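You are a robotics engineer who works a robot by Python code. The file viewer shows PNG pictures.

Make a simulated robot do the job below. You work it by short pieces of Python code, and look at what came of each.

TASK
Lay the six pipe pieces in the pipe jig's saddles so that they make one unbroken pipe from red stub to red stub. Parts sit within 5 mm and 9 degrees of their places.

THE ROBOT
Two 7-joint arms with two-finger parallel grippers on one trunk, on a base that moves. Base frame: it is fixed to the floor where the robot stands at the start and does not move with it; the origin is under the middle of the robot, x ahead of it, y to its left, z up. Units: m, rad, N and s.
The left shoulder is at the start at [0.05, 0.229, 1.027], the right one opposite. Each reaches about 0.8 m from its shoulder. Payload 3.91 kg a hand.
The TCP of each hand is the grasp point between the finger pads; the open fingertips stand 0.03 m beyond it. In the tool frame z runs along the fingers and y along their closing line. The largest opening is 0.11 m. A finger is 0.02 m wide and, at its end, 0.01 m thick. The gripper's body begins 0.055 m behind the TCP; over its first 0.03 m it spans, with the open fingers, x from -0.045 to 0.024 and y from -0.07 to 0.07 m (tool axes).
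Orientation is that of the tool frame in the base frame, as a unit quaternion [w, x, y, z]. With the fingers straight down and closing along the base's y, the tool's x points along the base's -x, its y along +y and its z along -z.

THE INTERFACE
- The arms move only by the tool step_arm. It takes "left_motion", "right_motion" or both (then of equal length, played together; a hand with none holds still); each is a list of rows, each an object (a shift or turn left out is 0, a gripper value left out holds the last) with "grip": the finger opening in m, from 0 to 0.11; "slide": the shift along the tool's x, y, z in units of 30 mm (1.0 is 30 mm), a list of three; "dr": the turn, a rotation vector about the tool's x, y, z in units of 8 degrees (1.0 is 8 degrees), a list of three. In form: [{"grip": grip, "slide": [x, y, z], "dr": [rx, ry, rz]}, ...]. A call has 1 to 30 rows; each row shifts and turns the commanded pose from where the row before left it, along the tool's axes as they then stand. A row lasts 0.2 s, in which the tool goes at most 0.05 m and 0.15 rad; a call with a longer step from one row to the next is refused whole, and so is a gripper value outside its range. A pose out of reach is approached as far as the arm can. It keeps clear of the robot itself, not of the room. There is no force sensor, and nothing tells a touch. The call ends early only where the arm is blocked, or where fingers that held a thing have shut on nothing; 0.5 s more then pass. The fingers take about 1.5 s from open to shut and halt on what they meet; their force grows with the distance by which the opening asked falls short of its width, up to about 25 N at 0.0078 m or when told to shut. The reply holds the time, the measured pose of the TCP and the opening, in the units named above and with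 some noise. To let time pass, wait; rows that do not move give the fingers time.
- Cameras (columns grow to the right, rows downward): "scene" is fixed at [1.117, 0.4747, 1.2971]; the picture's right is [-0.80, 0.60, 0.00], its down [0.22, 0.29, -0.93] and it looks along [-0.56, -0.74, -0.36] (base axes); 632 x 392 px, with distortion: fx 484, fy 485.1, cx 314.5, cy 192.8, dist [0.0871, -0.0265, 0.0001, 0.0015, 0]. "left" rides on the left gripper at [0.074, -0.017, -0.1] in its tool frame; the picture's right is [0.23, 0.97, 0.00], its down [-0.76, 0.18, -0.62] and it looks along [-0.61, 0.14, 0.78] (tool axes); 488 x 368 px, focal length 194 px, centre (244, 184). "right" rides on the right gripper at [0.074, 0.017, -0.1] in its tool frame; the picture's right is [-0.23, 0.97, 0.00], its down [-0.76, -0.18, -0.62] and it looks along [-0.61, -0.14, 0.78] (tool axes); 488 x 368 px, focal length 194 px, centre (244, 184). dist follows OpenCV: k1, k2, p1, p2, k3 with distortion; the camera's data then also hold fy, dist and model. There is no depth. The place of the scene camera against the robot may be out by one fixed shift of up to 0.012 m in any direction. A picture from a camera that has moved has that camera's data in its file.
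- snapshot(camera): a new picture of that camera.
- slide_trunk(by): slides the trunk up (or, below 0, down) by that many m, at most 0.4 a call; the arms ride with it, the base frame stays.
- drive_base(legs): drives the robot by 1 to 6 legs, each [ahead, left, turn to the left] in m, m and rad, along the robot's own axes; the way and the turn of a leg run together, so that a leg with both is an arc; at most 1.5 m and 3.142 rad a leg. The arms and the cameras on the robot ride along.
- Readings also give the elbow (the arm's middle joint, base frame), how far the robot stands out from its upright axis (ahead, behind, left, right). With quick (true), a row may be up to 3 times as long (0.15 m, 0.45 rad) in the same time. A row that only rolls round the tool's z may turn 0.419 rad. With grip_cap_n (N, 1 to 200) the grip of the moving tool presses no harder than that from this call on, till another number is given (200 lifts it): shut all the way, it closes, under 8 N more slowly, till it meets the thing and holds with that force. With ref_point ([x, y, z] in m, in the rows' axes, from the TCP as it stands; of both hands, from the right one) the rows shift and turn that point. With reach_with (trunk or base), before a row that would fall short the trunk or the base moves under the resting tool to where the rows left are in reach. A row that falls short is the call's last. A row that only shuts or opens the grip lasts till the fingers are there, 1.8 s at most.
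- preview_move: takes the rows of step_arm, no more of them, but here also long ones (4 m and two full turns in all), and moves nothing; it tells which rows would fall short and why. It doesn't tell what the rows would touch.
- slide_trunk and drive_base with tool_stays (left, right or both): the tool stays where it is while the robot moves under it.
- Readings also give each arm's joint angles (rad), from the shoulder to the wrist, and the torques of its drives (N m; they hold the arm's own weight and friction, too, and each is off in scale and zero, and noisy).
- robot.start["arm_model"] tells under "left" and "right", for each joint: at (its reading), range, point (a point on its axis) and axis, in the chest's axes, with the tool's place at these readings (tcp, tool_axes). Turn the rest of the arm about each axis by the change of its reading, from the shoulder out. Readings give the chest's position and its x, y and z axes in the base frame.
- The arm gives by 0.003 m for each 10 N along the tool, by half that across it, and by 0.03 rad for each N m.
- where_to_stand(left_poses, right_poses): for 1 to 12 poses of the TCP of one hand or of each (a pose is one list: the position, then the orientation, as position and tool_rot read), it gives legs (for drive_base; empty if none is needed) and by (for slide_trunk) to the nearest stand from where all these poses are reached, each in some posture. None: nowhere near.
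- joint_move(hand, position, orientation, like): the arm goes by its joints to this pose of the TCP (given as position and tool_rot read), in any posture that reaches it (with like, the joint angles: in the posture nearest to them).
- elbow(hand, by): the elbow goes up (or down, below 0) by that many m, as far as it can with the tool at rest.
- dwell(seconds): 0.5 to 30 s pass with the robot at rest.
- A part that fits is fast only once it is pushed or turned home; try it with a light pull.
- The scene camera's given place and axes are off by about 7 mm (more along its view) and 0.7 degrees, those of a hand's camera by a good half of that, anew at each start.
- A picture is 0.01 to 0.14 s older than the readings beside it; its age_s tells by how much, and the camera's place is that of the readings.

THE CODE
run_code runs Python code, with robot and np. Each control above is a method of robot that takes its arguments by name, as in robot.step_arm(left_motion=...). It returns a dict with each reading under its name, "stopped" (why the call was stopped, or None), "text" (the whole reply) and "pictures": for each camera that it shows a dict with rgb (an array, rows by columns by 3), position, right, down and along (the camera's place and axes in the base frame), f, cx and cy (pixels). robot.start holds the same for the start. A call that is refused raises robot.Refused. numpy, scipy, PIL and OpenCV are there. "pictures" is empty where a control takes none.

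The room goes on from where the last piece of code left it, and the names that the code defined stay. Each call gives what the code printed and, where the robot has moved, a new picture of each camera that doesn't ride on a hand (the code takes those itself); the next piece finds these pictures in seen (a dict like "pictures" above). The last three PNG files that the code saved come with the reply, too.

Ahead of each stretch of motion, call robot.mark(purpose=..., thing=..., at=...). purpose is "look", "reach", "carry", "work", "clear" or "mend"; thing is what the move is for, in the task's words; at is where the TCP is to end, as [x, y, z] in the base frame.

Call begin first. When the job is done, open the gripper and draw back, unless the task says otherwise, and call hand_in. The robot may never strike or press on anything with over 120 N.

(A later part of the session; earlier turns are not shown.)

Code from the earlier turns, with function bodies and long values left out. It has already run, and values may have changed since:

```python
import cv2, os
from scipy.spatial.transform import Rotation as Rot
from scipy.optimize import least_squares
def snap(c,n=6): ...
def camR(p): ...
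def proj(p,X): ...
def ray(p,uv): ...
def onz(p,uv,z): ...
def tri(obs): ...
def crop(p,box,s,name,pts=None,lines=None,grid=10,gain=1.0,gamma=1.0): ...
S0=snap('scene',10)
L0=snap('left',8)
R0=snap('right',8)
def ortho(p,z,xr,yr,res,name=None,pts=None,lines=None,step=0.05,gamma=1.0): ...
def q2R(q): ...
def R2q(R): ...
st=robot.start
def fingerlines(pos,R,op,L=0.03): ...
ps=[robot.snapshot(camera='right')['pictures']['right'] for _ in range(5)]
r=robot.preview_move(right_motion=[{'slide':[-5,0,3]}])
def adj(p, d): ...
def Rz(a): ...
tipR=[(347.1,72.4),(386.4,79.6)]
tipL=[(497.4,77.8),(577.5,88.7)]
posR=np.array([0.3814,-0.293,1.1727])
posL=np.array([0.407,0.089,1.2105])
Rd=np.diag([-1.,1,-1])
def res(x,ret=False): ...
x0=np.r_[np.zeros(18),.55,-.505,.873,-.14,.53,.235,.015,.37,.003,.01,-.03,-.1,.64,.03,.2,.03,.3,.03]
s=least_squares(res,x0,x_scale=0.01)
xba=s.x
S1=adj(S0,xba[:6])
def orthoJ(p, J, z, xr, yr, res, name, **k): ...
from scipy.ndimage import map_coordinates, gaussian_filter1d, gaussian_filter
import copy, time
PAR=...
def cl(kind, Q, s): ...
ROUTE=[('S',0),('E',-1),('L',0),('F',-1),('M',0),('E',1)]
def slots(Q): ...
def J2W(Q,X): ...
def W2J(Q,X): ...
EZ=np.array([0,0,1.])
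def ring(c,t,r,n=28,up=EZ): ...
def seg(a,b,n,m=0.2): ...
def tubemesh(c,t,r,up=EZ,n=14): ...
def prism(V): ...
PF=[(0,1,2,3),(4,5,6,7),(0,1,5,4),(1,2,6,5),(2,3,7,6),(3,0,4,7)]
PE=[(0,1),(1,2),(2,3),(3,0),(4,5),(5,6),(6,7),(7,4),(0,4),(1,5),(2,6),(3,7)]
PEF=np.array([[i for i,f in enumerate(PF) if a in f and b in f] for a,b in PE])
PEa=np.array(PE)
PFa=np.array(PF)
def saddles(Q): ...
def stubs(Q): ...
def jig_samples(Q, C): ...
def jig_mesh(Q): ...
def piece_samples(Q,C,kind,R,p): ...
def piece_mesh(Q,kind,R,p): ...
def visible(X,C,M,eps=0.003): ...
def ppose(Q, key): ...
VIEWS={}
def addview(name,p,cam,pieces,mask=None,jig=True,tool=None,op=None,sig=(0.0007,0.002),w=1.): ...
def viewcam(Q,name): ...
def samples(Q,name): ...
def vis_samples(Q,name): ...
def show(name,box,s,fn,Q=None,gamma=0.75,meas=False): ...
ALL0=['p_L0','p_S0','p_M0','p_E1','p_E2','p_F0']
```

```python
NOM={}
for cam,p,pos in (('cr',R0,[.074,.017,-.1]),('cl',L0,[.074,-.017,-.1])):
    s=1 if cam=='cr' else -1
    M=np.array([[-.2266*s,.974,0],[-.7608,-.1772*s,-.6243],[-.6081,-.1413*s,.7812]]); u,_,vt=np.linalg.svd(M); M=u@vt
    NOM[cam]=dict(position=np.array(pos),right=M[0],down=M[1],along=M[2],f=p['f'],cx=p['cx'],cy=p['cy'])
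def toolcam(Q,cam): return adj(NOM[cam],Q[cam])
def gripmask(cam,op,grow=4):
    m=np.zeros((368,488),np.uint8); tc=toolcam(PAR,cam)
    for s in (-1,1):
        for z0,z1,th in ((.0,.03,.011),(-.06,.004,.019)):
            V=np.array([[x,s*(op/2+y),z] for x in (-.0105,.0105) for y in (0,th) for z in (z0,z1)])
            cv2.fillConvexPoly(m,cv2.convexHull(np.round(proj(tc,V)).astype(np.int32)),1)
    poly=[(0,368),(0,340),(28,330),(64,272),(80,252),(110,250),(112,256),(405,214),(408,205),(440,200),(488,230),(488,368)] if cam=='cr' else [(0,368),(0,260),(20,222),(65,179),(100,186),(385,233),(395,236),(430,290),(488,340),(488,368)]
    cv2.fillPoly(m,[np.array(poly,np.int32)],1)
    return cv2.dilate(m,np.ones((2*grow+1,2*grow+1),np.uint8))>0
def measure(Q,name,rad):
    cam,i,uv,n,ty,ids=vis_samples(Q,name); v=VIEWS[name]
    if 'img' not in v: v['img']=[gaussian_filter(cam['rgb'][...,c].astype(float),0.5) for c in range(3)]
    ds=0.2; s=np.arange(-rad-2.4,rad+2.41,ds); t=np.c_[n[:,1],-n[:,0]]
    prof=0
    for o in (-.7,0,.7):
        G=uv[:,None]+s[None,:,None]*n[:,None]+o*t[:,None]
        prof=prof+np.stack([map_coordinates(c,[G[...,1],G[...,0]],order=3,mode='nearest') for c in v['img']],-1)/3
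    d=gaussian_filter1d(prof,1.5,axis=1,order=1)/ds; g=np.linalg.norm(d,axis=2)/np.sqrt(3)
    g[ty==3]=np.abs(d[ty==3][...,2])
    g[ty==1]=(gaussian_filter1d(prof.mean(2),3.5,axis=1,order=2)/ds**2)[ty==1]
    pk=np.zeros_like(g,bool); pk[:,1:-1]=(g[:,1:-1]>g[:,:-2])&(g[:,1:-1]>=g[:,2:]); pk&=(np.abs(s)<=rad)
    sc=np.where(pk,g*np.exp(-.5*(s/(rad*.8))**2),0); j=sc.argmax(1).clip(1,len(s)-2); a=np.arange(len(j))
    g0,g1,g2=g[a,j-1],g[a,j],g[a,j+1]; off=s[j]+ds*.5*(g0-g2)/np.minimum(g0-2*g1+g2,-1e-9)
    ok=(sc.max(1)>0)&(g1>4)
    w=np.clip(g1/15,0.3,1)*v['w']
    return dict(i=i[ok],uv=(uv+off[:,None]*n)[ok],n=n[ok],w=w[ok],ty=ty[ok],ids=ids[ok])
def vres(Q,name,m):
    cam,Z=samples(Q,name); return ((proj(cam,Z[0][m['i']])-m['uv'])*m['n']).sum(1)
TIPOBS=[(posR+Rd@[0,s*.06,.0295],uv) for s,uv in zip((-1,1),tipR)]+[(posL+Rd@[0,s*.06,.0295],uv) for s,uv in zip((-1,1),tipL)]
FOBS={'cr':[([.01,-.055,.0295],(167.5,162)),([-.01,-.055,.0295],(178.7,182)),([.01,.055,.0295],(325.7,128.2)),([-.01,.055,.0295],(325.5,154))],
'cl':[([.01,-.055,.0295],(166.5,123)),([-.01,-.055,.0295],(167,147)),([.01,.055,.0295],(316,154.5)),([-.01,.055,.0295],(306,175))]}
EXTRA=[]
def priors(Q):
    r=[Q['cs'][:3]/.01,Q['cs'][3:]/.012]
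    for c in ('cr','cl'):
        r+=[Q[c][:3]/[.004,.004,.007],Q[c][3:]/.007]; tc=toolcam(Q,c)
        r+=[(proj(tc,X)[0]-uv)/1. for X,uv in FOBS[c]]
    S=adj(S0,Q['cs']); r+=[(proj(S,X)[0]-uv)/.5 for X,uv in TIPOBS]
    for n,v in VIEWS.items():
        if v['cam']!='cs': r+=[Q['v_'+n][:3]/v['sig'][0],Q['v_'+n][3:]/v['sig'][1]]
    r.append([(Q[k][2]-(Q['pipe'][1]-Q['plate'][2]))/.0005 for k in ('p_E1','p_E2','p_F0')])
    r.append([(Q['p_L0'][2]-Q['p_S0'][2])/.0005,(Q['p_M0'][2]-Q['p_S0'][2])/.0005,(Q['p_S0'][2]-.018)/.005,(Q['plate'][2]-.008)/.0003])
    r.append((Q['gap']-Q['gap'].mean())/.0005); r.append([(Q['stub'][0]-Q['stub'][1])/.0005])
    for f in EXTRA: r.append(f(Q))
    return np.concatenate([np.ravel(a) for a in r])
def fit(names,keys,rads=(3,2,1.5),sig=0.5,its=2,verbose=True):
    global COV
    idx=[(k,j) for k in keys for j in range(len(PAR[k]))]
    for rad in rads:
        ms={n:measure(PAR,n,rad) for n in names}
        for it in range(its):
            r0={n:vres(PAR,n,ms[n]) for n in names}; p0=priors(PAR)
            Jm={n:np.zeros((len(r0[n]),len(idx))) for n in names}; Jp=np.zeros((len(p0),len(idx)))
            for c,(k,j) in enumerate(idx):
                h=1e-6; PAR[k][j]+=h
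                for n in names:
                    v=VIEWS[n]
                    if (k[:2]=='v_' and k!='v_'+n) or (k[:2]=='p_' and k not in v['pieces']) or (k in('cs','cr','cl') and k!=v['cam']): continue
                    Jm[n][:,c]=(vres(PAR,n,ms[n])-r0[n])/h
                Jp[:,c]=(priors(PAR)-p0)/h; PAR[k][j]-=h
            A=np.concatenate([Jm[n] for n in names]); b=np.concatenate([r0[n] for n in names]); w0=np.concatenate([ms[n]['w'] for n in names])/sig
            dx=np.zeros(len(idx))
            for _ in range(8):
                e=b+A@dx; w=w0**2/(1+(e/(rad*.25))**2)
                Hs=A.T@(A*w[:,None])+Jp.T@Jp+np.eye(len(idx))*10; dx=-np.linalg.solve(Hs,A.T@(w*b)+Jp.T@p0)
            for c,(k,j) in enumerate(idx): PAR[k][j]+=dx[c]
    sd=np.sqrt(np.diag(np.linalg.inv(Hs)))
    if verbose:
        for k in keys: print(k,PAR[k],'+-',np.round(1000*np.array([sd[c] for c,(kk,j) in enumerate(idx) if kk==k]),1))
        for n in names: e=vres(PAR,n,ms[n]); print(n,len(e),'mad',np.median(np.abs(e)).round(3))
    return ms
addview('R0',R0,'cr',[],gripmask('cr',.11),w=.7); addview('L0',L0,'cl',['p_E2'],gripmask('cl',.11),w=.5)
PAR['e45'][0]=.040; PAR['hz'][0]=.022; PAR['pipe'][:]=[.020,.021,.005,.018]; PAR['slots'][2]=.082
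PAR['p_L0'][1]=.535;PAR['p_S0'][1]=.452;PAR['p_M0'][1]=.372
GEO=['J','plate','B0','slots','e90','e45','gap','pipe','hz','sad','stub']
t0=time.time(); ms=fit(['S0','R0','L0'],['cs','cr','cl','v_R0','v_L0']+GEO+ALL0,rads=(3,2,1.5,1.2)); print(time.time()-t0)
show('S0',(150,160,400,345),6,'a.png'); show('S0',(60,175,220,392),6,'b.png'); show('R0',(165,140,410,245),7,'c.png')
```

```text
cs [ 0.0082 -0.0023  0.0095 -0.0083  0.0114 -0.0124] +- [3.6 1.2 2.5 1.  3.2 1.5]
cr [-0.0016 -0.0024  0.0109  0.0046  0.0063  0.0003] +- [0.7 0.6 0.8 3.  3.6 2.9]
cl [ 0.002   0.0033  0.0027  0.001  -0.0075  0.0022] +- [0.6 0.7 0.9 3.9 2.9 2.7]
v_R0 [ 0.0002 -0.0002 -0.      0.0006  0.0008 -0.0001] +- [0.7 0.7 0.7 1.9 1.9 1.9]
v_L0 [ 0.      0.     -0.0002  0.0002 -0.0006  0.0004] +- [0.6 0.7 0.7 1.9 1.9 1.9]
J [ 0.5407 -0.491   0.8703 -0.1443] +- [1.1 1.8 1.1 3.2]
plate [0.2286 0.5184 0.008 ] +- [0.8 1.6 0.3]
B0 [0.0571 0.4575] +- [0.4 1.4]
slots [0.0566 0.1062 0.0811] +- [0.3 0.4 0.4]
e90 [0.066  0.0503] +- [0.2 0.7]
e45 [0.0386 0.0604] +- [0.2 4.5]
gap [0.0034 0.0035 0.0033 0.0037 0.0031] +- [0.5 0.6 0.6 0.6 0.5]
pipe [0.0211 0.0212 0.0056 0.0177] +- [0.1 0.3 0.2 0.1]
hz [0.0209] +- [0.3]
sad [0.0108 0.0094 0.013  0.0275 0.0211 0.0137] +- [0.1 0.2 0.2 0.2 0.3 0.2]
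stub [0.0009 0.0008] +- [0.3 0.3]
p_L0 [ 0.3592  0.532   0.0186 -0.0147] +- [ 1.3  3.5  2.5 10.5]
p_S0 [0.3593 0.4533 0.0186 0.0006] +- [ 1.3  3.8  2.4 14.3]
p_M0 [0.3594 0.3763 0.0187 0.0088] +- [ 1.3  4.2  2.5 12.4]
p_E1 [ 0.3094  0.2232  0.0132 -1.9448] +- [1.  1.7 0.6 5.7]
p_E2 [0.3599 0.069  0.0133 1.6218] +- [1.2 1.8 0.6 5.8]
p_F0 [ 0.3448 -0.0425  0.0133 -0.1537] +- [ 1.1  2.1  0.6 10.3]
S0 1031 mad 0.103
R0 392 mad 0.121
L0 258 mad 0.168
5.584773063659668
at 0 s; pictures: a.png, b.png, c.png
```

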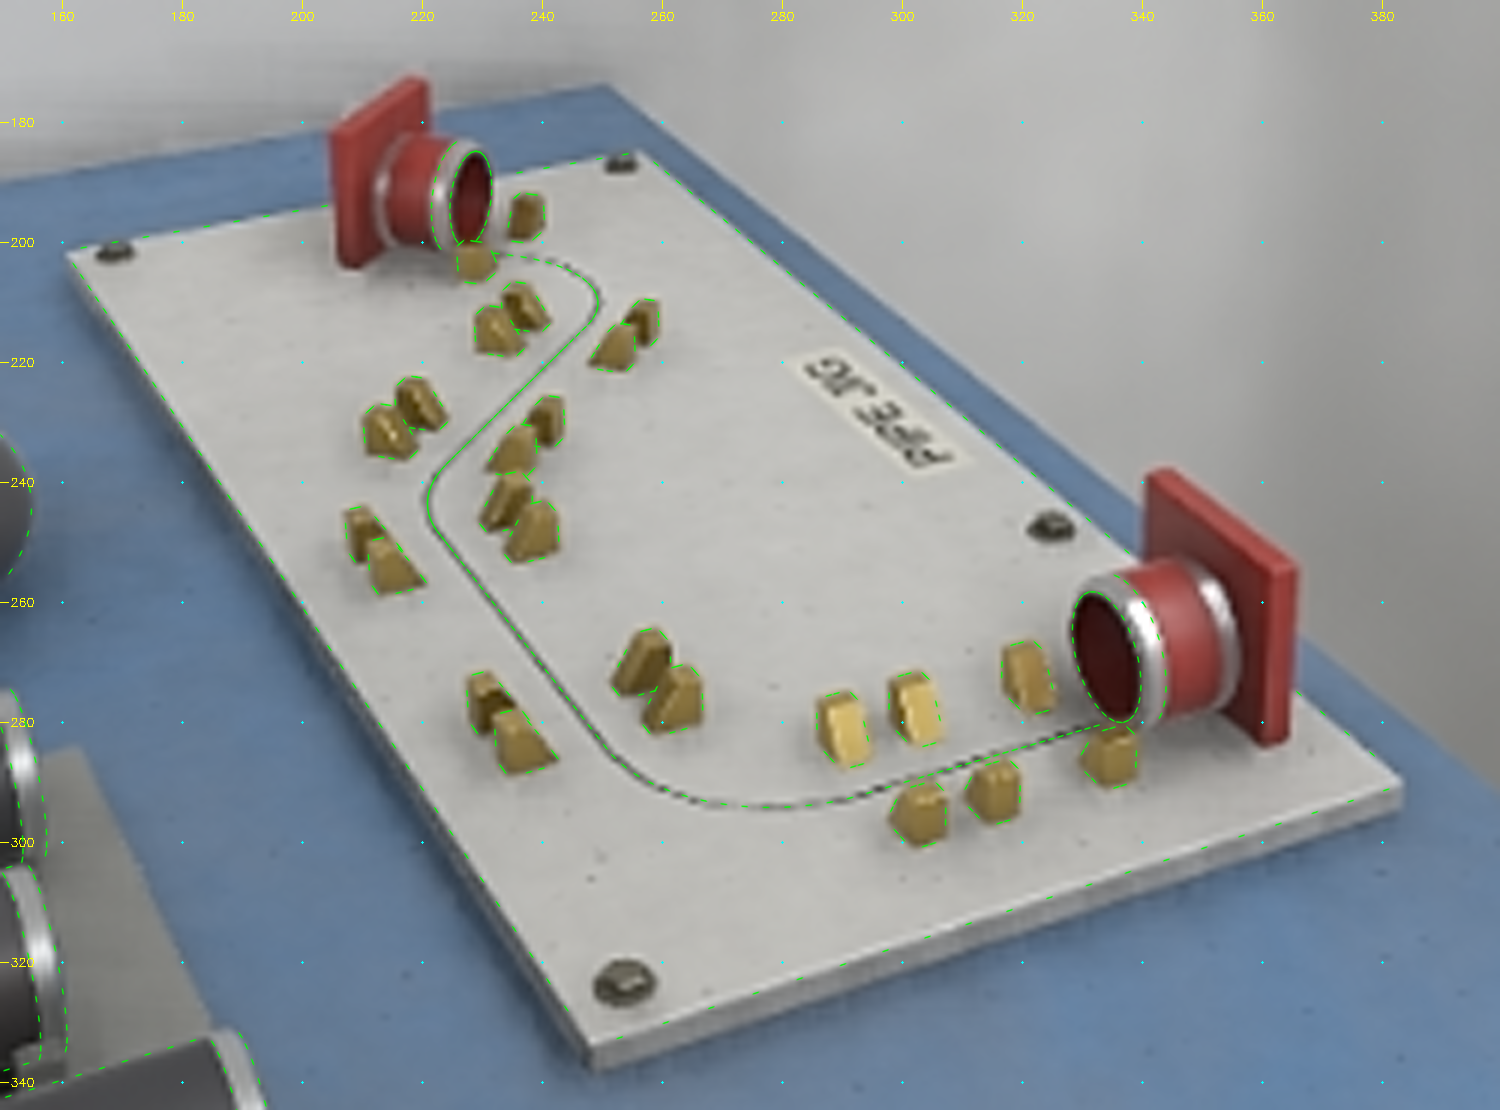

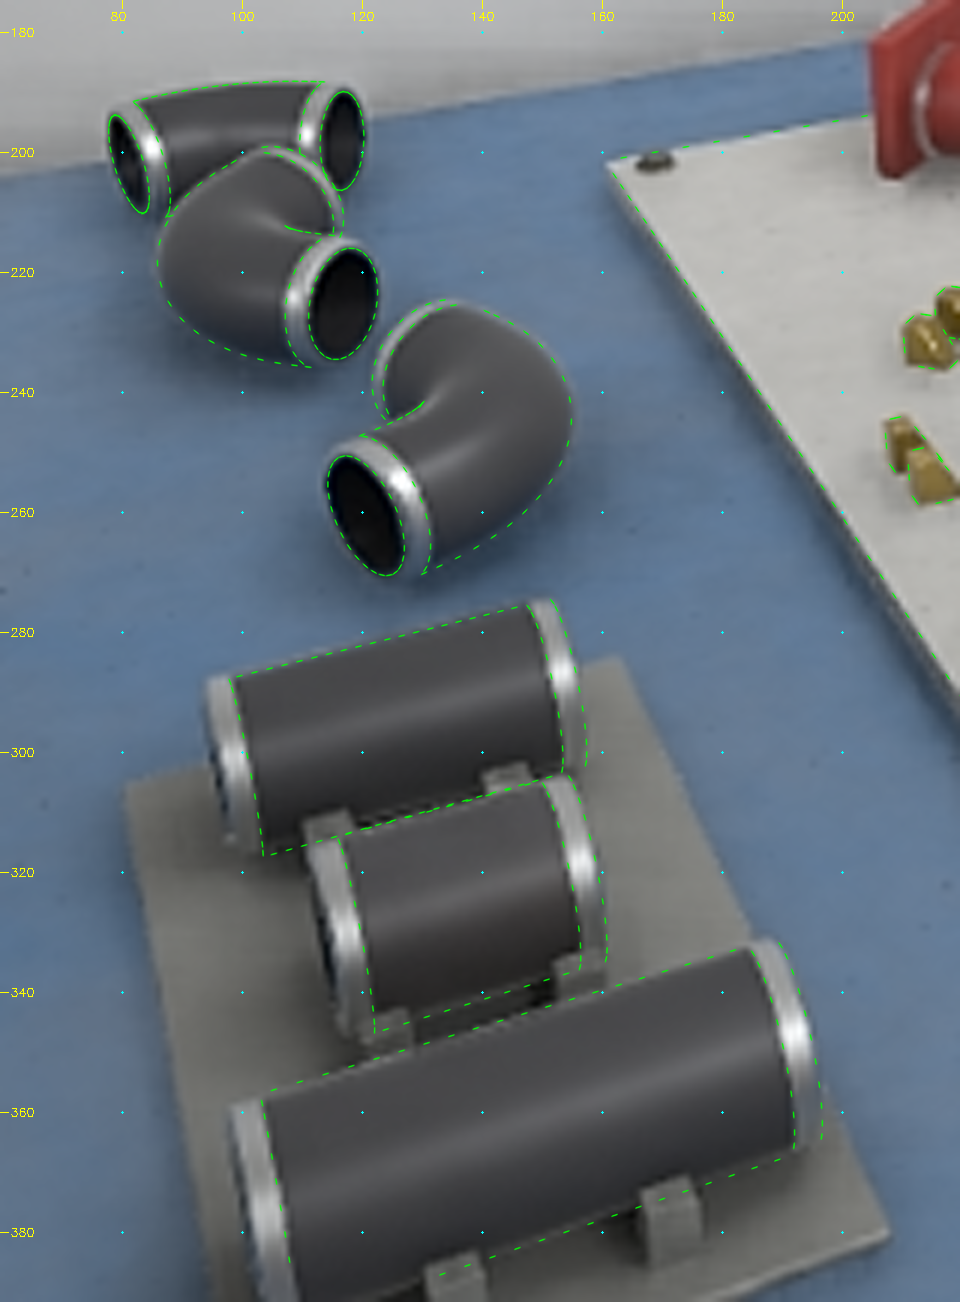

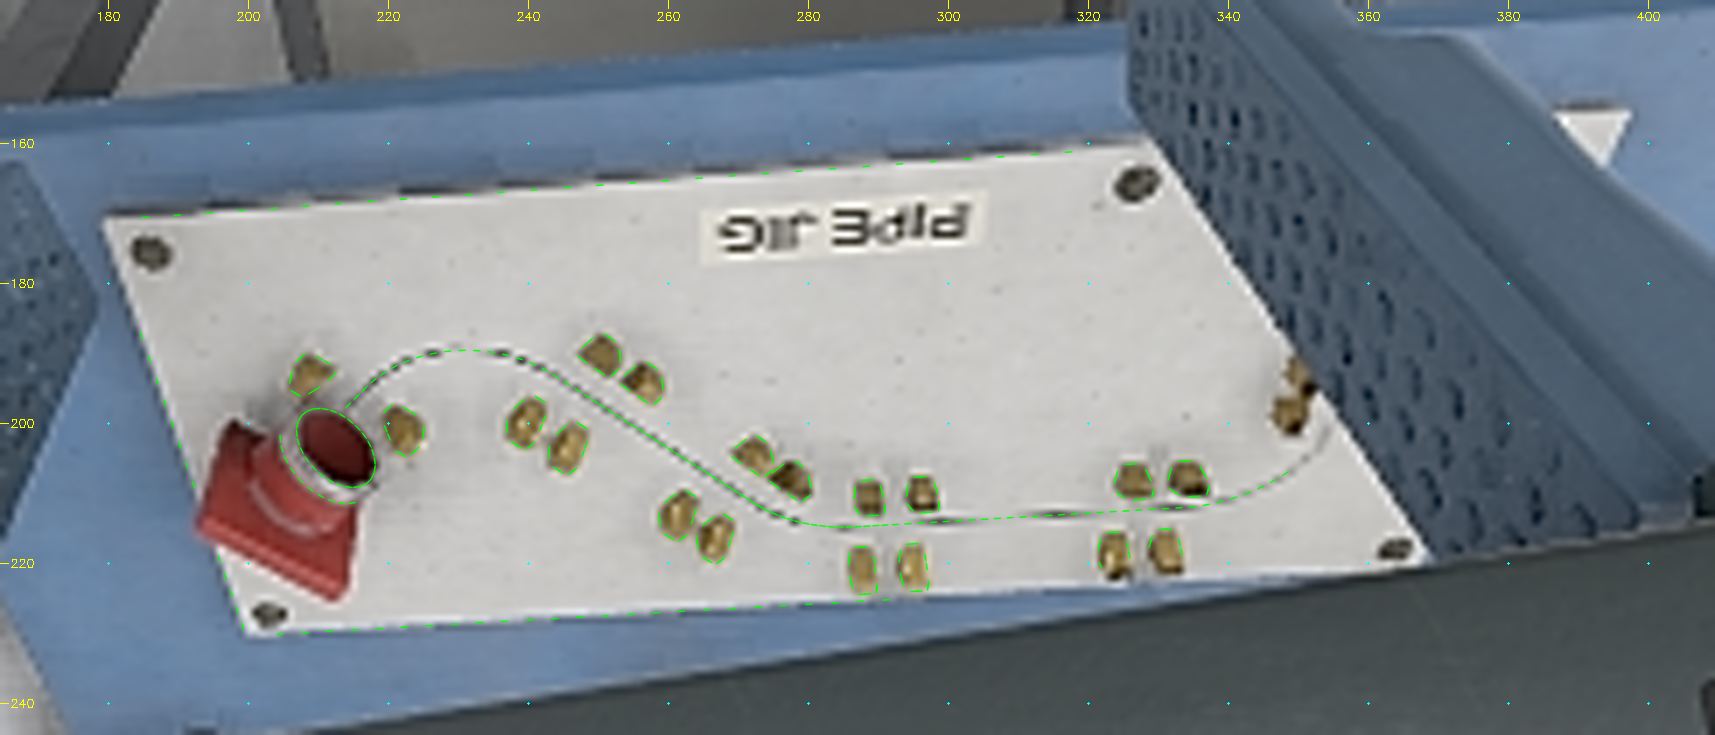

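```python
Rc=viewcam(PAR,'R0'); Lc=viewcam(PAR,'L0'); Sc=viewcam(PAR,'S0')
g=R0['rgb'].mean(2); pts=[]
for v in range(5,85,10):
    u0=int(176+v*.21); d=np.abs(np.diff(gaussian_filter1d(g[v,u0-8:u0+9],.8))); pts.append((u0-8+d.argmax()+.5,v))
print('wall R',W2J(PAR,onz(Rc,pts,0)))
g=L0['rgb'].mean(2); pts=[]
for v in range(3,35,6):
    u0=110; d=np.abs(np.diff(gaussian_filter1d(g[v,u0-8:u0+9],.8))); pts.append((u0-8+d.argmax()+.5,v))
print('wall L',W2J(PAR,onz(Lc,pts,0)))
print('legs',W2J(PAR,onz(Rc,[(202,93),(318,83),(333,82)],0)))
AM=st['arm_model']['right']; AX=np.array(AM['axis']); AX/=np.linalg.norm(AX,axis=1)[:,None]; PT=np.array(AM['point']); Q0=np.array(AM['at']); RG=np.array(AM['range'])
def fk(q):
    R=np.eye(3);t=np.zeros(3); pts=[]
    for i in range(7):
        pts.append(R@PT[i]+t); Ri=Rot.from_rotvec(AX[i]*(q[i]-Q0[i])).as_matrix(); t=t+R@(PT[i]-Ri@PT[i]); R=R@Ri
    return R@np.array(AM['tcp'])+t,R@np.array(AM['tool_axes']).T,np.array(pts)
def ik(p,R,q0,ez=None):
    def f(q):
        a,B,pts=fk(q); r=[(a-p)*100,Rot.from_matrix(B@R.T).as_rotvec()*20,(q-q0)*.02]
        if ez is not None: r.append([(pts[3][2]-ez)*1])
        return np.concatenate(r)
    s=least_squares(f,np.clip(q0,RG[:,0]+.021,RG[:,1]-.021),bounds=(RG[:,0]+.02,RG[:,1]-.02)); return s.x,np.linalg.norm(s.fun[:6])
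def toolR(psi): return Rz(PAR['J'][3]+psi)@Rd
sl,jo,_=slots(PAR)
for s_ in sl: print(s_[0],np.degrees(s_[1]))
D=np.radians
plan=[('p_S0',0,0,0),('p_L0',2,0,-90),('p_E2',1,-87,-45),('p_E1',5,-111,-90),('p_M0',4,-180,-135),('p_F0',3,-189,-112.5)]
def trystand(S,h,dz):
    bj=np.r_[S,0]-Rz(h)@[.05,-.229,0]; bw=J2W(PAR,bj); bw[2]=1.027+dz; hw=h+PAR['J'][3]; print('base',bj,bw,hw)
    q=Q0.copy(); p0=W2J(PAR,bw+Rz(hw)@fk(q)[0]); a0=h
    for k,i,a,b in plan:
        for p1,a1 in ((PAR[k][:3]+[0,0,.09],a),(PAR[k][:3]+[0,0,.02],a),(sl[i][0]+[0,0,.09],b),(sl[i][0]+[0,0,.02],b)):
            worst=0;ey=9
            for s_ in np.linspace(.2,1,5):
                q,e=ik((J2W(PAR,p0+(p1-p0)*s_)-bw)@Rz(hw),Rz(hw).T@toolR(a0+(D(a1)-a0)*s_),q); worst=max(worst,e)
                el=W2J(PAR,bw+Rz(hw)@fk(q)[2][3]); ey=min(ey,el[1])
            p0,a0=p1,D(a1); print(k,a1,q.round(2),round(worst,3),el.round(3),round(ey,3))
trystand([-.125,.30],D(30),.13)
```

```text
wall R [[-0.3764 -0.1342 -0.8703]
 [-0.3398 -0.1304 -0.8703]
 [-0.3018 -0.1313 -0.8703]
 [-0.2619 -0.1323 -0.8703]
 [-0.2199 -0.1333 -0.8703]
 [-0.1756 -0.1344 -0.8703]
 [-0.1285 -0.13   -0.8703]
 [-0.0792 -0.131  -0.8703]]
wall L [[-0.1335 -0.1336 -0.8703]
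 [-0.1094 -0.1345 -0.8703]
 [-0.0846 -0.1355 -0.8703]
 [-0.059  -0.1365 -0.8703]
 [-0.0346 -0.1325 -0.8703]
 [-0.0075 -0.1335 -0.8703]]
legs [[ 0.0204 -0.0916 -0.8703]
 [ 0.0219  0.5996 -0.8703]
 [ 0.0237  0.6867 -0.8703]]
[0.0853 0.4575 0.0209] 0.0
[0.1649 0.4427 0.0209] 135.0
[0.1796 0.3384 0.0209] -90.0
[0.175  0.2486 0.0209] 67.5
[0.1236 0.1907 0.0209] -135.0
[0.0691 0.1153 0.0209] -90.0
base [-0.2828  0.4733  0.    ] [0.3289 0.018  1.157 ] 0.37931050995752097
p_S0 0 [-1.    2.51  0.56  1.31 -0.91  1.15 -2.32] 0.0 [0.157 0.261 0.411] 0.175
p_S0 0 [-1.13  2.54  0.52  1.29 -0.9   0.99 -2.33] 0.0 [0.17  0.277 0.382] 0.263
p_S0 0 [-0.55  2.55  0.47  2.38 -1.14  0.82 -1.47] 0.0 [0.091 0.232 0.5  ] 0.232
p_S0 0 [-0.83  2.55  0.48  2.36 -1.5   0.74 -1.23] 0.0 [0.136 0.258 0.45 ] 0.238
p_L0 0 [-1.13  2.55  0.83  1.27 -1.06  1.19 -2.16] 1.893 [0.169 0.283 0.387] 0.244
p_L0 0 [-1.13  2.55  0.65  1.39 -1.03  0.92 -2.15] 3.934 [0.169 0.281 0.384] 0.281
p_L0 -90 [-0.26  2.37 -0.09  2.22 -1.06  0.84 -0.53] 0.0 [0.05  0.149 0.495] 0.149
p_L0 -90 [-0.52  2.39 -0.08  2.2  -1.24  0.62 -0.39] 0.0 [0.094 0.18  0.471] 0.154
p_E2 -87 [-0.4   1.96 -0.19  1.13 -0.95  1.22 -1.61] 0.0 [0.074 0.082 0.384] 0.077
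p_E2 -87 [-0.67  1.91 -0.05  1.1  -0.93  1.08 -1.62] 0.0 [0.089 0.085 0.354] 0.082
p_E2 -45 [-0.55  2.55  0.3   2.16 -1.    0.81 -1.05] 0.0 [0.091 0.229 0.499] 0.091
p_E2 -45 [-0.77  2.55  0.31  2.14 -1.24  0.68 -0.88] 0.0 [0.128 0.251 0.46 ] 0.234
p_E1 -111 [-0.36  2.2  -0.21  1.66 -0.92  0.99 -0.74] 0.0 [0.072 0.122 0.447] 0.122
p_E1 -111 [-0.58  2.15 -0.14  1.64 -0.98  0.84 -0.71] 0.0 [0.099 0.128 0.416] 0.122
p_E1 -90 [ 0.75  2.55 -1.3   2.36 -1.23  0.95 -1.24] 0.0 [-0.171  0.054  0.471] 0.054
p_E1 -90 [ 0.68  2.37 -1.48  2.34 -1.48  0.75 -1.08] 0.0 [-0.122  0.035  0.449] 0.035
p_M0 -180 [ 1.14  0.97 -0.87  1.41 -1.87  1.86  0.84] 0.0 [0.151 0.174 0.22 ] 0.022
p_M0 -180 [ 1.01  0.97 -0.9   1.39 -1.91  1.7   0.82] 0.0 [0.143 0.17  0.197] 0.17
p_M0 -135 [ 0.98  2.16 -1.15  2.35 -1.4   1.29 -0.02] 0.0 [-0.099  0.005  0.381] 0.005
p_M0 -135 [ 0.9   2.06 -1.35  2.33 -1.61  1.09  0.05] 0.0 [-0.069  0.006  0.37 ] 0.005
p_F0 -189 [ 1.13  1.52 -1.04  0.76 -1.65  1.61 -0.09] 0.0 [0.059 0.05  0.282] 0.005
p_F0 -189 [ 0.96  1.49 -1.14  0.72 -1.46  1.41 -0.11] 0.0 [0.064 0.054 0.268] 0.049
p_F0 -112.5 [ 1.01  1.82 -1.04  2.23 -1.48  1.48 -0.21] 0.0 [-0.011  0.014  0.326] 0.01
p_F0 -112.5 [ 0.91  1.77 -1.2   2.21 -1.64  1.28 -0.18] 0.0 [0.003 0.019 0.319] 0.014
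at 0 s; pictures: none, as the robot has not moved
```

```python
LOG=[]
def rep(r):
    global last
    last=r; LOG.append(r)
    p=np.array(r['right_position']); R=q2R(r['right_tool_rot']); Rj=Rz(PAR['J'][3]).T@R@Rd
    print('t',r['t'],'stopped',r['stopped'],'tcpJ',W2J(PAR,p),'ypr',Rot.from_matrix(Rj).as_euler('ZYX',degrees=True).round(2),'open',r['right_opening'])
    print('  q',r['right_joint angles'],'elbowJ',W2J(PAR,r['right_elbow']),'chest',r['chest position'],'base',r['robot x, y, heading'],'tq',r['right_joint torques'])
robot.mark(purpose='reach',thing='short straight pipe piece',at=J2W(PAR,PAR['p_S0'][:3]+[0,0,.02]).tolist())
r=robot.drive_base(legs=[[0.3284,-0.0445,0.379]]); rep(r); print(r['text'])
if r['stopped'] is None:
    r=robot.slide_trunk(by=0.12,tool_stays='right'); rep(r); print(r['text'])
Ra=snap('right',4); La=snap('left',4); Sa=snap('scene',4)
crop(Ra,(0,0,488,368),3,'a.png',grid=0); crop(La,(0,0,488,368),2,'b.png',grid=0)
print({k:v for k,v in Ra.items() if k!='rgb'})
```

```text
t 2.5 stopped None tcpJ [0.192  0.4078 0.302 ] ypr [29.83  0.    0.  ] open 0.1099
  q [-0.264, 2.438, 0.75, 1.489, -0.726, 1.869, -2.632] elbowJ [0.0372 0.1751 0.3893] chest [0.3282, 0.0176, 1.0256] base [0.3268, 0.0199, 0.378] tq [7.57, 5.17, 3.97, -4.06, 0.03, 0.04, 0.04]
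t: 2.5
left_position: [0.6744, 0.2498, 1.2107]
left_tool_rot: [0.0, -0.187, 0.982, 0.0]
left_opening: 0.11
left_joint angles: [2.461, 0.288, -1.721, 1.138, -0.81, 2.011, -2.18]
left_joint torques: [10.0, 0.92, 3.93, -2.38, 0.08, -0.06, 0.04]
left_elbow: [0.4436, 0.3849, 1.2575]
right_position: [0.7894, -0.1151, 1.1723]
right_tool_rot: [0.0, -0.187, 0.982, 0.0]
right_opening: 0.1099
right_joint angles: [-0.264, 2.438, 0.75, 1.489, -0.726, 1.869, -2.632]
right_joint torques: [7.57, 5.17, 3.97, -4.06, 0.03, 0.04, 0.04]
right_elbow: [0.6027, -0.3231, 1.2596]
trunk travel left (down, up): [-0.247, 0.256]
robot x, y, heading: [0.3268, 0.0199, 0.378]
stands out: [0.455, 0.295, 0.366, 0.493]
chest position: [0.3282, 0.0176, 1.0256]
chest axes: [[0.9296, 0.3686, -0.0002], [-0.3686, 0.9296, 0.0], [0.0002, 0.0001, 1.0]]
t 4.8 stopped None tcpJ [0.1937 0.4093 0.3014] ypr [29.83  0.    0.  ] open 0.1099
  q [-0.309, 2.279, 0.653, 1.847, -0.864, 1.592, -2.513] elbowJ [0.0563 0.142  0.4713] chest [0.3284, 0.0184, 1.1462] base [0.3273, 0.02, 0.378] tq [7.71, 6.41, 4.94, -4.1, 0.15, 0.13, 0.0]
t: 4.8
left_position: [0.6745, 0.2513, 1.3294]
left_tool_rot: [0.0, -0.187, 0.982, -0.001]
left_opening: 0.11
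left_joint angles: [2.461, 0.29, -1.721, 1.14, -0.81, 2.009, -2.18]
left_joint torques: [10.27, 0.66, 3.89, -2.59, 0.11, 0.03, -0.01]
left_elbow: [0.4427, 0.3853, 1.3807]
right_position: [0.7913, -0.1138, 1.1717]
right_tool_rot: [0.0, -0.187, 0.982, 0.0]
right_opening: 0.1099
right_joint angles: [-0.309, 2.279, 0.653, 1.847, -0.864, 1.592, -2.513]
right_joint torques: [7.71, 6.41, 4.94, -4.1, 0.15, 0.13, 0.0]
right_elbow: [0.6168, -0.3586, 1.3416]
trunk travel left (down, up): [-0.367, 0.136]
robot x, y, heading: [0.3273, 0.02, 0.378]
stands out: [0.455, 0.295, 0.366, 0.531]
chest position: [0.3284, 0.0184, 1.1462]
chest axes: [[0.9295, 0.3688, 0.0], [-0.3688, 0.9295, 0.0], [0.0, 0.0, 1.0]]
{'position': array([ 0.7168, -0.1261,  1.2719]), 'right': array([-0.1452,  0.9894,  0.0003]), 'down': array([0.7736, 0.1134, 0.6234]), 'along': array([ 0.6168,  0.0907, -0.7818]), 'f': 194.4, 'cx': 244.0, 'cy': 184.0, 'age_s': 0.038}
at 5 s; pictures: scene, a.png, b.png
```

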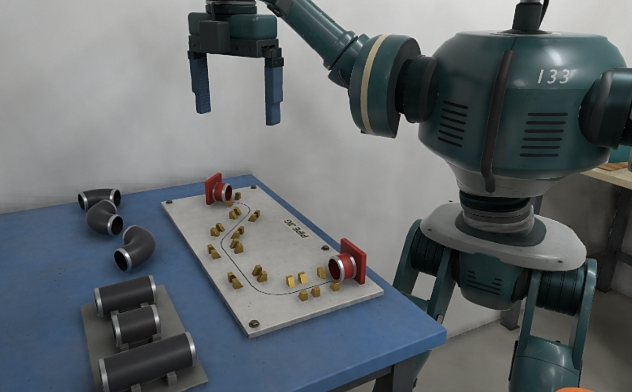

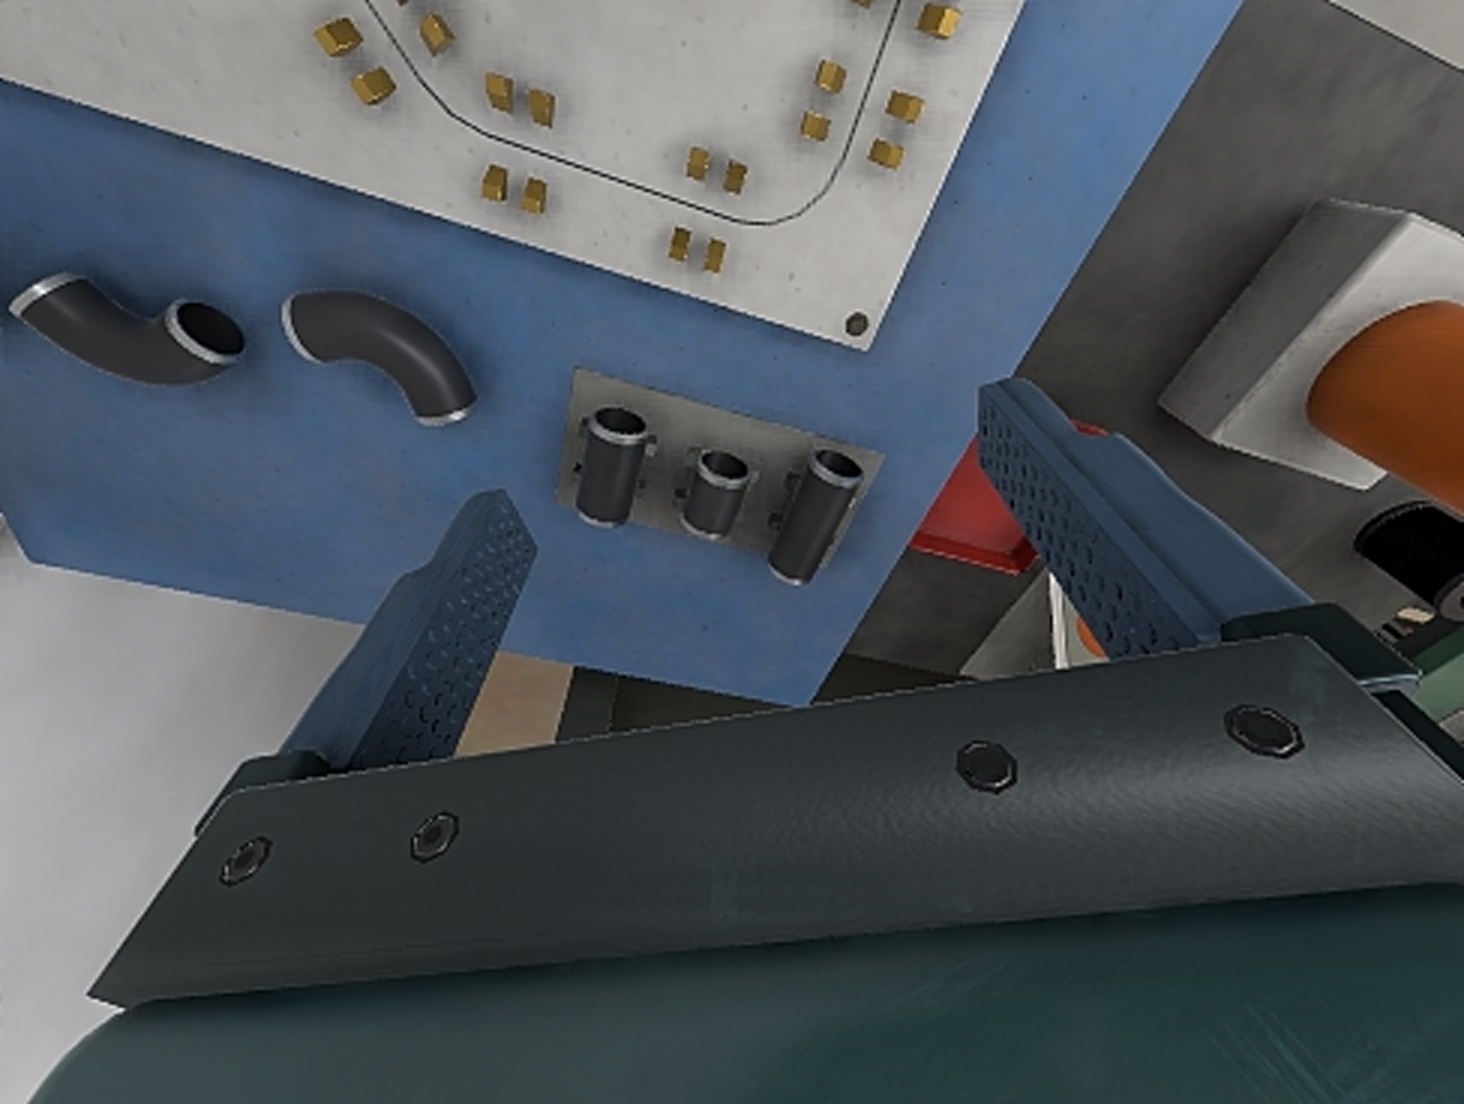

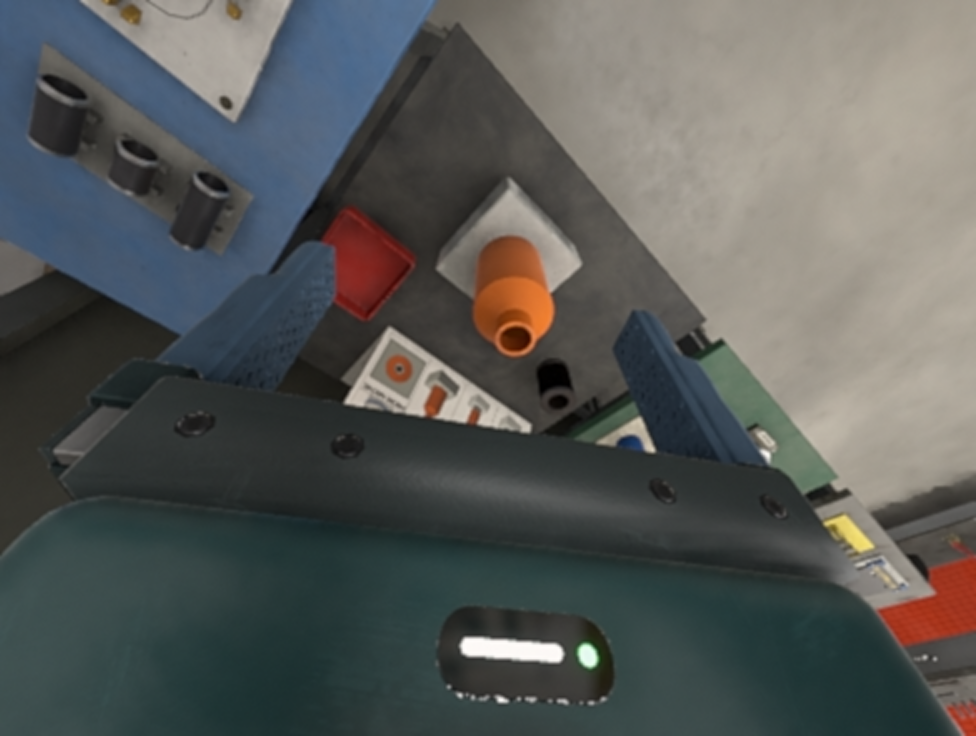

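```python
def tool_from_cam(p,cam='cr'):
    R=camR(p).T@camR(NOM[cam]); return R,p['position']-R@NOM[cam]['position']
def fk_world(r,chest=None):
    a,B,_=fk(r['right_joint angles']); C=np.array(r['chest axes']).T; return C@B,C@a+(np.array(r['chest position']) if chest is None else chest)
STOP={}
def addstop(name,r,ph,hand='right',sig=(0.0006,0.002),cmd=None):
    Rc,pc=tool_from_cam(ph,'cr' if hand=='right' else 'cl'); pr=np.array(r[hand+'_position']); Rr=q2R(r[hand+'_tool_rot'])
    if hand=='right':
        Rf,pf=fk_world(r); print(name,'cam-read',((pc-pr)*1e3).round(1),'fk-read',((pf-pr)*1e3).round(1),'rot',(Rot.from_matrix(Rc@Rr.T).as_rotvec()*1e3).round(1),(Rot.from_matrix(Rf@Rr.T).as_rotvec()*1e3).round(1), '' if cmd is None else ('cmd-read',((cmd[1]-pr)*1e3).round(1),(Rot.from_matrix(cmd[0]@Rr.T).as_rotvec()*1e3).round(1)))
    STOP[name]=dict(R=Rc,p=(pc+pr)/2,sig=sig,op=r[hand+'_opening']); PAR['v_'+name]=np.zeros(6)
def toolpose(Q,s):
    d=Q['v_'+s]; S=STOP[s]; return S['R']@Rot.from_rotvec(d[3:]).as_matrix(),S['p']+d[:3]
def addview(name,p,cam,pieces,mask=None,jig=True,stop=None,w=1.,fing=False):
    VIEWS[name]=dict(p=p,cam=cam,pieces=list(pieces),mask=mask,jig=jig,stop=stop,w=w,fing=fing)
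def viewcam(Q,name):
    v=VIEWS[name]; p=v['p']
    if v['cam']!='cs':
        R,t=toolpose(Q,v['stop']); N=NOM[v['cam']]; p=dict(p); p['position']=t+R@N['position']
        for a in ('right','down','along'): p[a]=R@N[a]
    return adj(p,Q[v['cam']])
PAR['fing']=np.array([.0095,.0,.009,.0295]) # half width, inner offset, outer offset, tip
def finger_samples(Q,C,s):
    R,p=toolpose(Q,s); op=STOP[s]['op']; hw,y0,y1,tip=Q['fing']; out=[]
    V=np.array([[[x,sg*(op/2+y),z] for z in (.006,tip) for x,y in ((-hw,y0),(hw,y0),(hw,y1),(-hw,y1))] for sg in (-1,1)])@R.T+p
    cen=V.mean(1,keepdims=True)
    fc=V[:,PFa].mean(2); fn=np.cross(V[:,PFa[:,1]]-V[:,PFa[:,0]],V[:,PFa[:,2]]-V[:,PFa[:,1]]); fn*=np.sign(((fc-cen)*fn).sum(2))[...,None]
    fr=((C-fc)*fn).sum(2)>0; sil=fr[:,PEF[:,0]]!=fr[:,PEF[:,1]]; sil[:,:4]=False
    A=V[:,PEa[:,0]];B=V[:,PEa[:,1]]; T=(B-A)/np.linalg.norm(B-A,axis=2,keepdims=True)
    for f in (.25,.42,.58,.75): out.append(((A+f*(B-A)).reshape(-1,3),T.reshape(-1,3),np.full(24,8),sil.ravel()))
    return [np.concatenate(z) for z in zip(*out)]
def box(x,y,z): return prism(np.array([[a,b,c] for c in z for a,b in ((x[0],y[0]),(x[1],y[0]),(x[1],y[1]),(x[0],y[1]))]))
def grip_mesh(Q,s):
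    R,p=toolpose(Q,s); op=STOP[s]['op']; T=[]
    for sg in (-1,1):
        T+=[box((-.009,.009),(sg*(op/2+.0005),sg*(op/2+.008)),(0,.029)),box((-.012,.012),(sg*(op/2-.002),sg*(op/2+.02)),(-.06,.003))]
    T.append(box((-.047,.03),(-.075,.075),(-.25,-.05))); T.append(box((0,.1),(-.03,.05),(-.16,-.08)))
    return np.concatenate(T)@R.T+p
def ppose(Q,key,stop=None):
    v=Q[key]
    if key[0]=='h':  # held: pose in the tool frame
        R,p=toolpose(Q,stop); return R@Rd@Rz(v[3])@Rot.from_rotvec([v[4],v[5],0]).as_matrix(),p+R@Rd@v[:3]
    R=Rz(Q['J'][3]+v[3])
    if len(v)>4: R=R@Rot.from_rotvec([v[4],v[5],0]).as_matrix()
    return R,J2W(Q,v[:3])
def samples(Q,name):
    v=VIEWS[name]; cam=viewcam(Q,name); C=cam['position']; parts=[]; ids=[]
    if v['jig']: parts.append(jig_samples(Q,C)); ids.append(-1)
    if v['fing']: parts.append(finger_samples(Q,C,v['stop'])); ids.append(-2)
    for i,k in enumerate(v['pieces']): parts.append(piece_samples(Q,C,k[2],*ppose(Q,k,v['stop']))); ids.append(i)
    ids=np.concatenate([np.full(len(z[0]),i) for i,z in zip(ids,parts)])
    return cam,[np.concatenate(z) for z in zip(*parts)]+[ids]
def vis_samples(Q,name):
    v=VIEWS[name]; cam,(X,T,ty,ok,ids)=samples(Q,name); C=cam['position']
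    M=np.concatenate([jig_mesh(Q)]+[piece_mesh(Q,k[2],*ppose(Q,k,v['stop'])) for k in v['pieces']]+([grip_mesh(Q,v['stop'])] if v['cam']=='cs' and v['stop'] else []))
    uv=proj(cam,X); h,w=cam['rgb'].shape[:2]
    ok=ok&((X-C)@cam['along']>0.02)&(uv[:,0]>4)&(uv[:,0]<w-5)&(uv[:,1]>4)&(uv[:,1]<h-5)
    i=np.where(ok)[0]
    if v['mask'] is not None: i=i[~v['mask'][np.round(uv[i,1]).astype(int),np.round(uv[i,0]).astype(int)]]
    i=i[visible(X[i],C,M)]
    t=proj(cam,X[i]+T[i]*1e-4)-uv[i]; t/=np.linalg.norm(t,axis=1)[:,None]
    return cam,i,uv[i],np.c_[-t[:,1],t[:,0]],ty[i],ids[i]
def priors(Q):
    r=[Q['cs'][:3]/.01,Q['cs'][3:]/.012]
    for c in ('cr','cl'):
        r+=[Q[c][:3]/[.004,.004,.007],Q[c][3:]/.007]; tc=toolcam(Q,c)
        r+=[(proj(tc,[X for X,uv in FOBS[c]])-[uv for X,uv in FOBS[c]])/1.]
    for n,v in STOP.items(): r+=[Q['v_'+n][:3]/v['sig'][0],Q['v_'+n][3:]/v['sig'][1]]
    S=adj(S0,Q['cs']); r+=[(proj(S,X)[0]-uv)/.7 for X,uv in TIPOBS[2:]]
    r.append([(Q[k][2]-(Q['pipe'][1]-Q['plate'][2]))/.0005 for k in ('p_E1','p_E2','p_F0')])
    r.append([(Q['p_L0'][2]-Q['p_S0'][2])/.0005,(Q['p_M0'][2]-Q['p_S0'][2])/.0005,(Q['p_S0'][2]-.018)/.005,(Q['plate'][2]-.008)/.0003])
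    r.append((Q['gap']-Q['gap'].mean())/.0005); r.append([(Q['stub'][0]-Q['stub'][1])/.0005]); r.append((Q['fing']-[.0095,0,.009,.0297])/.0005)
    for k in Q:
        if k[:2] in('h_','p_') and len(Q[k])>4: r.append(Q[k][4:]/([.001,.1] if k[2] in 'SLM' else [.1,.1]))
    for f in EXTRA: r.append(f(Q))
    return np.concatenate([np.ravel(a) for a in r])
def fit(names,keys,rads=(3,2,1.5),sig=0.5,its=1,verbose=True):
    keys=list(dict.fromkeys(keys)); idx=[(k,j) for k in keys for j in range(len(PAR[k]))]
    for rad in rads:
        ms={n:measure(PAR,n,rad) for n in names}
        for it in range(its):
            r0={n:vres(PAR,n,ms[n]) for n in names}; p0=priors(PAR)
            Jm={n:np.zeros((len(r0[n]),len(idx))) for n in names}; Jp=np.zeros((len(p0),len(idx)))
            for c,(k,j) in enumerate(idx):
                h=1e-6; PAR[k][j]+=h
                for n in names:
                    v=VIEWS[n]
                    if (k[:2]=='v_' and k[2:]!=v['stop']) or (k[:2] in('p_','h_') and k not in v['pieces']) or (k in('cs','cr','cl') and k!=v['cam']): continue
                    Jm[n][:,c]=(vres(PAR,n,ms[n])-r0[n])/h
                Jp[:,c]=(priors(PAR)-p0)/h; PAR[k][j]-=h
            A=np.concatenate([Jm[n] for n in names]); b=np.concatenate([r0[n] for n in names]); w0=np.concatenate([ms[n]['w'] for n in names])/sig
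            dx=np.zeros(len(idx))
            for ii in range(10):
                e=b+A@dx; w=w0**2/(1+(e/(rad*(.6 if ii<3 else .25)))**2)
                Hs=A.T@(A*w[:,None])+Jp.T@Jp+np.eye(len(idx))*10; dx=-np.linalg.solve(Hs,A.T@(w*b)+Jp.T@p0)
            for c,(k,j) in enumerate(idx): PAR[k][j]+=dx[c]
    sd=np.sqrt(np.diag(np.linalg.inv(Hs)))
    if verbose:
        for k in keys:
            if verbose is True or k in verbose: print(k,PAR[k],'+-',np.round(1000*np.array([sd[c] for c,(kk,j) in enumerate(idx) if kk==k]),1))
        print({n:(len(ms[n]['i']),float(np.median(np.abs(vres(PAR,n,ms[n]))).round(2))) for n in names})
    return ms
del PAR['v_R0'],PAR['v_L0']
addstop('0',st,R0); addstop('0l',st,L0,'left'); addstop('a',last,Ra); addstop('al',last,La,'left')
addview('S0',S0,'cs',ALL0,stop='0',fing=True); addview('R0',R0,'cr',[],gripmask('cr',.11),stop='0',w=.7); addview('L0',L0,'cl',['p_E2'],gripmask('cl',.11),stop='0l',w=.5)
addview('Sa',Sa,'cs',[],jig=False,stop='a',fing=True); addview('Ra',Ra,'cr',ALL0,gripmask('cr',.11),stop='a',w=.7); addview('La',La,'cl',ALL0,gripmask('cl',.11),stop='al',w=.5)
ms=fit(list(VIEWS),['cs','cr','cl','fing']+['v_'+s for s in STOP]+GEO+ALL0,rads=(3,2,1.5,1.2,1.2))
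show('Ra',(0,0,360,210),5,'a.png'); show('Sa',(180,60,300,135),10,'b.png')
```

```text
0 cam-read [ 1.2 -0.2  1.3] fk-read [-0.6 -0.4  0.3] rot [ 0.1 -0.  -0. ] [ 0.6 -0.1 -1.1] 
a cam-read [ 0.5 -1.1  0.1] fk-read [-0.9  0.4  0.1] rot [-0.   1.1 -2. ] [-0.3 -1.3  0.8] 
cs [ 0.0034 -0.0023  0.0083 -0.0085  0.0153 -0.0094] +- [1.5 0.8 1.2 0.7 1.6 1. ]
cr [-0.0012 -0.0023  0.0097  0.0045  0.0031  0.0034] +- [0.5 0.5 0.5 1.9 1.9 1.8]
cl [ 0.0024  0.0035  0.0023  0.0017 -0.0093  0.003 ] +- [0.5 0.6 0.9 2.5 2.2 1.9]
fing [0.0096 0.0006 0.0097 0.0298] +- [0.3 0.3 0.3 0.4]
v_0 [ 0.0001 -0.     -0.     -0.0002 -0.0001  0.0003] +- [0.5 0.5 0.4 1.4 1.6 1.5]
v_0l [ 0.0001  0.0003  0.0002 -0.0009 -0.0006  0.    ] +- [0.6 0.5 0.6 1.6 1.7 1.6]
v_a [-0.0003  0.0002  0.0003  0.0001  0.0004 -0.0011] +- [0.5 0.5 0.4 1.4 1.6 1.5]
v_al [-0.0001 -0.0002  0.0001  0.0012  0.0009  0.0009] +- [0.6 0.6 0.6 1.6 1.7 1.6]
J [ 0.5398 -0.4932  0.8697 -0.1492] +- [0.8 1.1 0.7 1.7]
plate [0.2289 0.5199 0.0084] +- [0.4 1.  0.3]
B0 [0.0572 0.459 ] +- [0.4 0.9]
slots [0.0566 0.1067 0.0816] +- [0.3 0.3 0.3]
e90 [0.0663 0.05  ] +- [0.2 0.5]
e45 [0.0385 0.0594] +- [0.1 3.7]
gap [0.002  0.0019 0.0019 0.0022 0.0019] +- [0.4 0.4 0.4 0.4 0.4]
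pipe [0.0206 0.0206 0.006  0.0177] +- [0.1 0.2 0.1 0.1]
hz [0.0209] +- [0.3]
sad [0.0108 0.0095 0.0131 0.0277 0.0211 0.0137] +- [0.1 0.2 0.1 0.1 0.3 0.2]
stub [0.0009 0.0008] +- [0.3 0.3]
p_L0 [ 0.3591  0.5282  0.0152 -0.0074] +- [0.6 1.  0.3 6. ]
p_S0 [ 0.3592  0.4485  0.015  -0.0028] +- [ 0.6  0.9  0.3 10.2]
p_M0 [0.3593 0.3688 0.0146 0.0067] +- [0.6 0.8 0.3 6.9]
p_E1 [ 0.3089  0.2191  0.0115 -1.935 ] +- [0.6 0.7 0.3 4.2]
p_E2 [0.3606 0.0634 0.0117 1.6126] +- [0.6 0.8 0.3 4.1]
p_F0 [ 0.3451 -0.0477  0.0122 -0.1579] +- [ 0.6  1.8  0.6 10.3]
{'S0': (1061, 0.1), 'R0': (395, 0.11), 'L0': (248, 0.2), 'Sa': (32, 0.12), 'Ra': (784, 0.15), 'La': (313, 0.3)}
at 5 s; pictures: a.png, b.png
```

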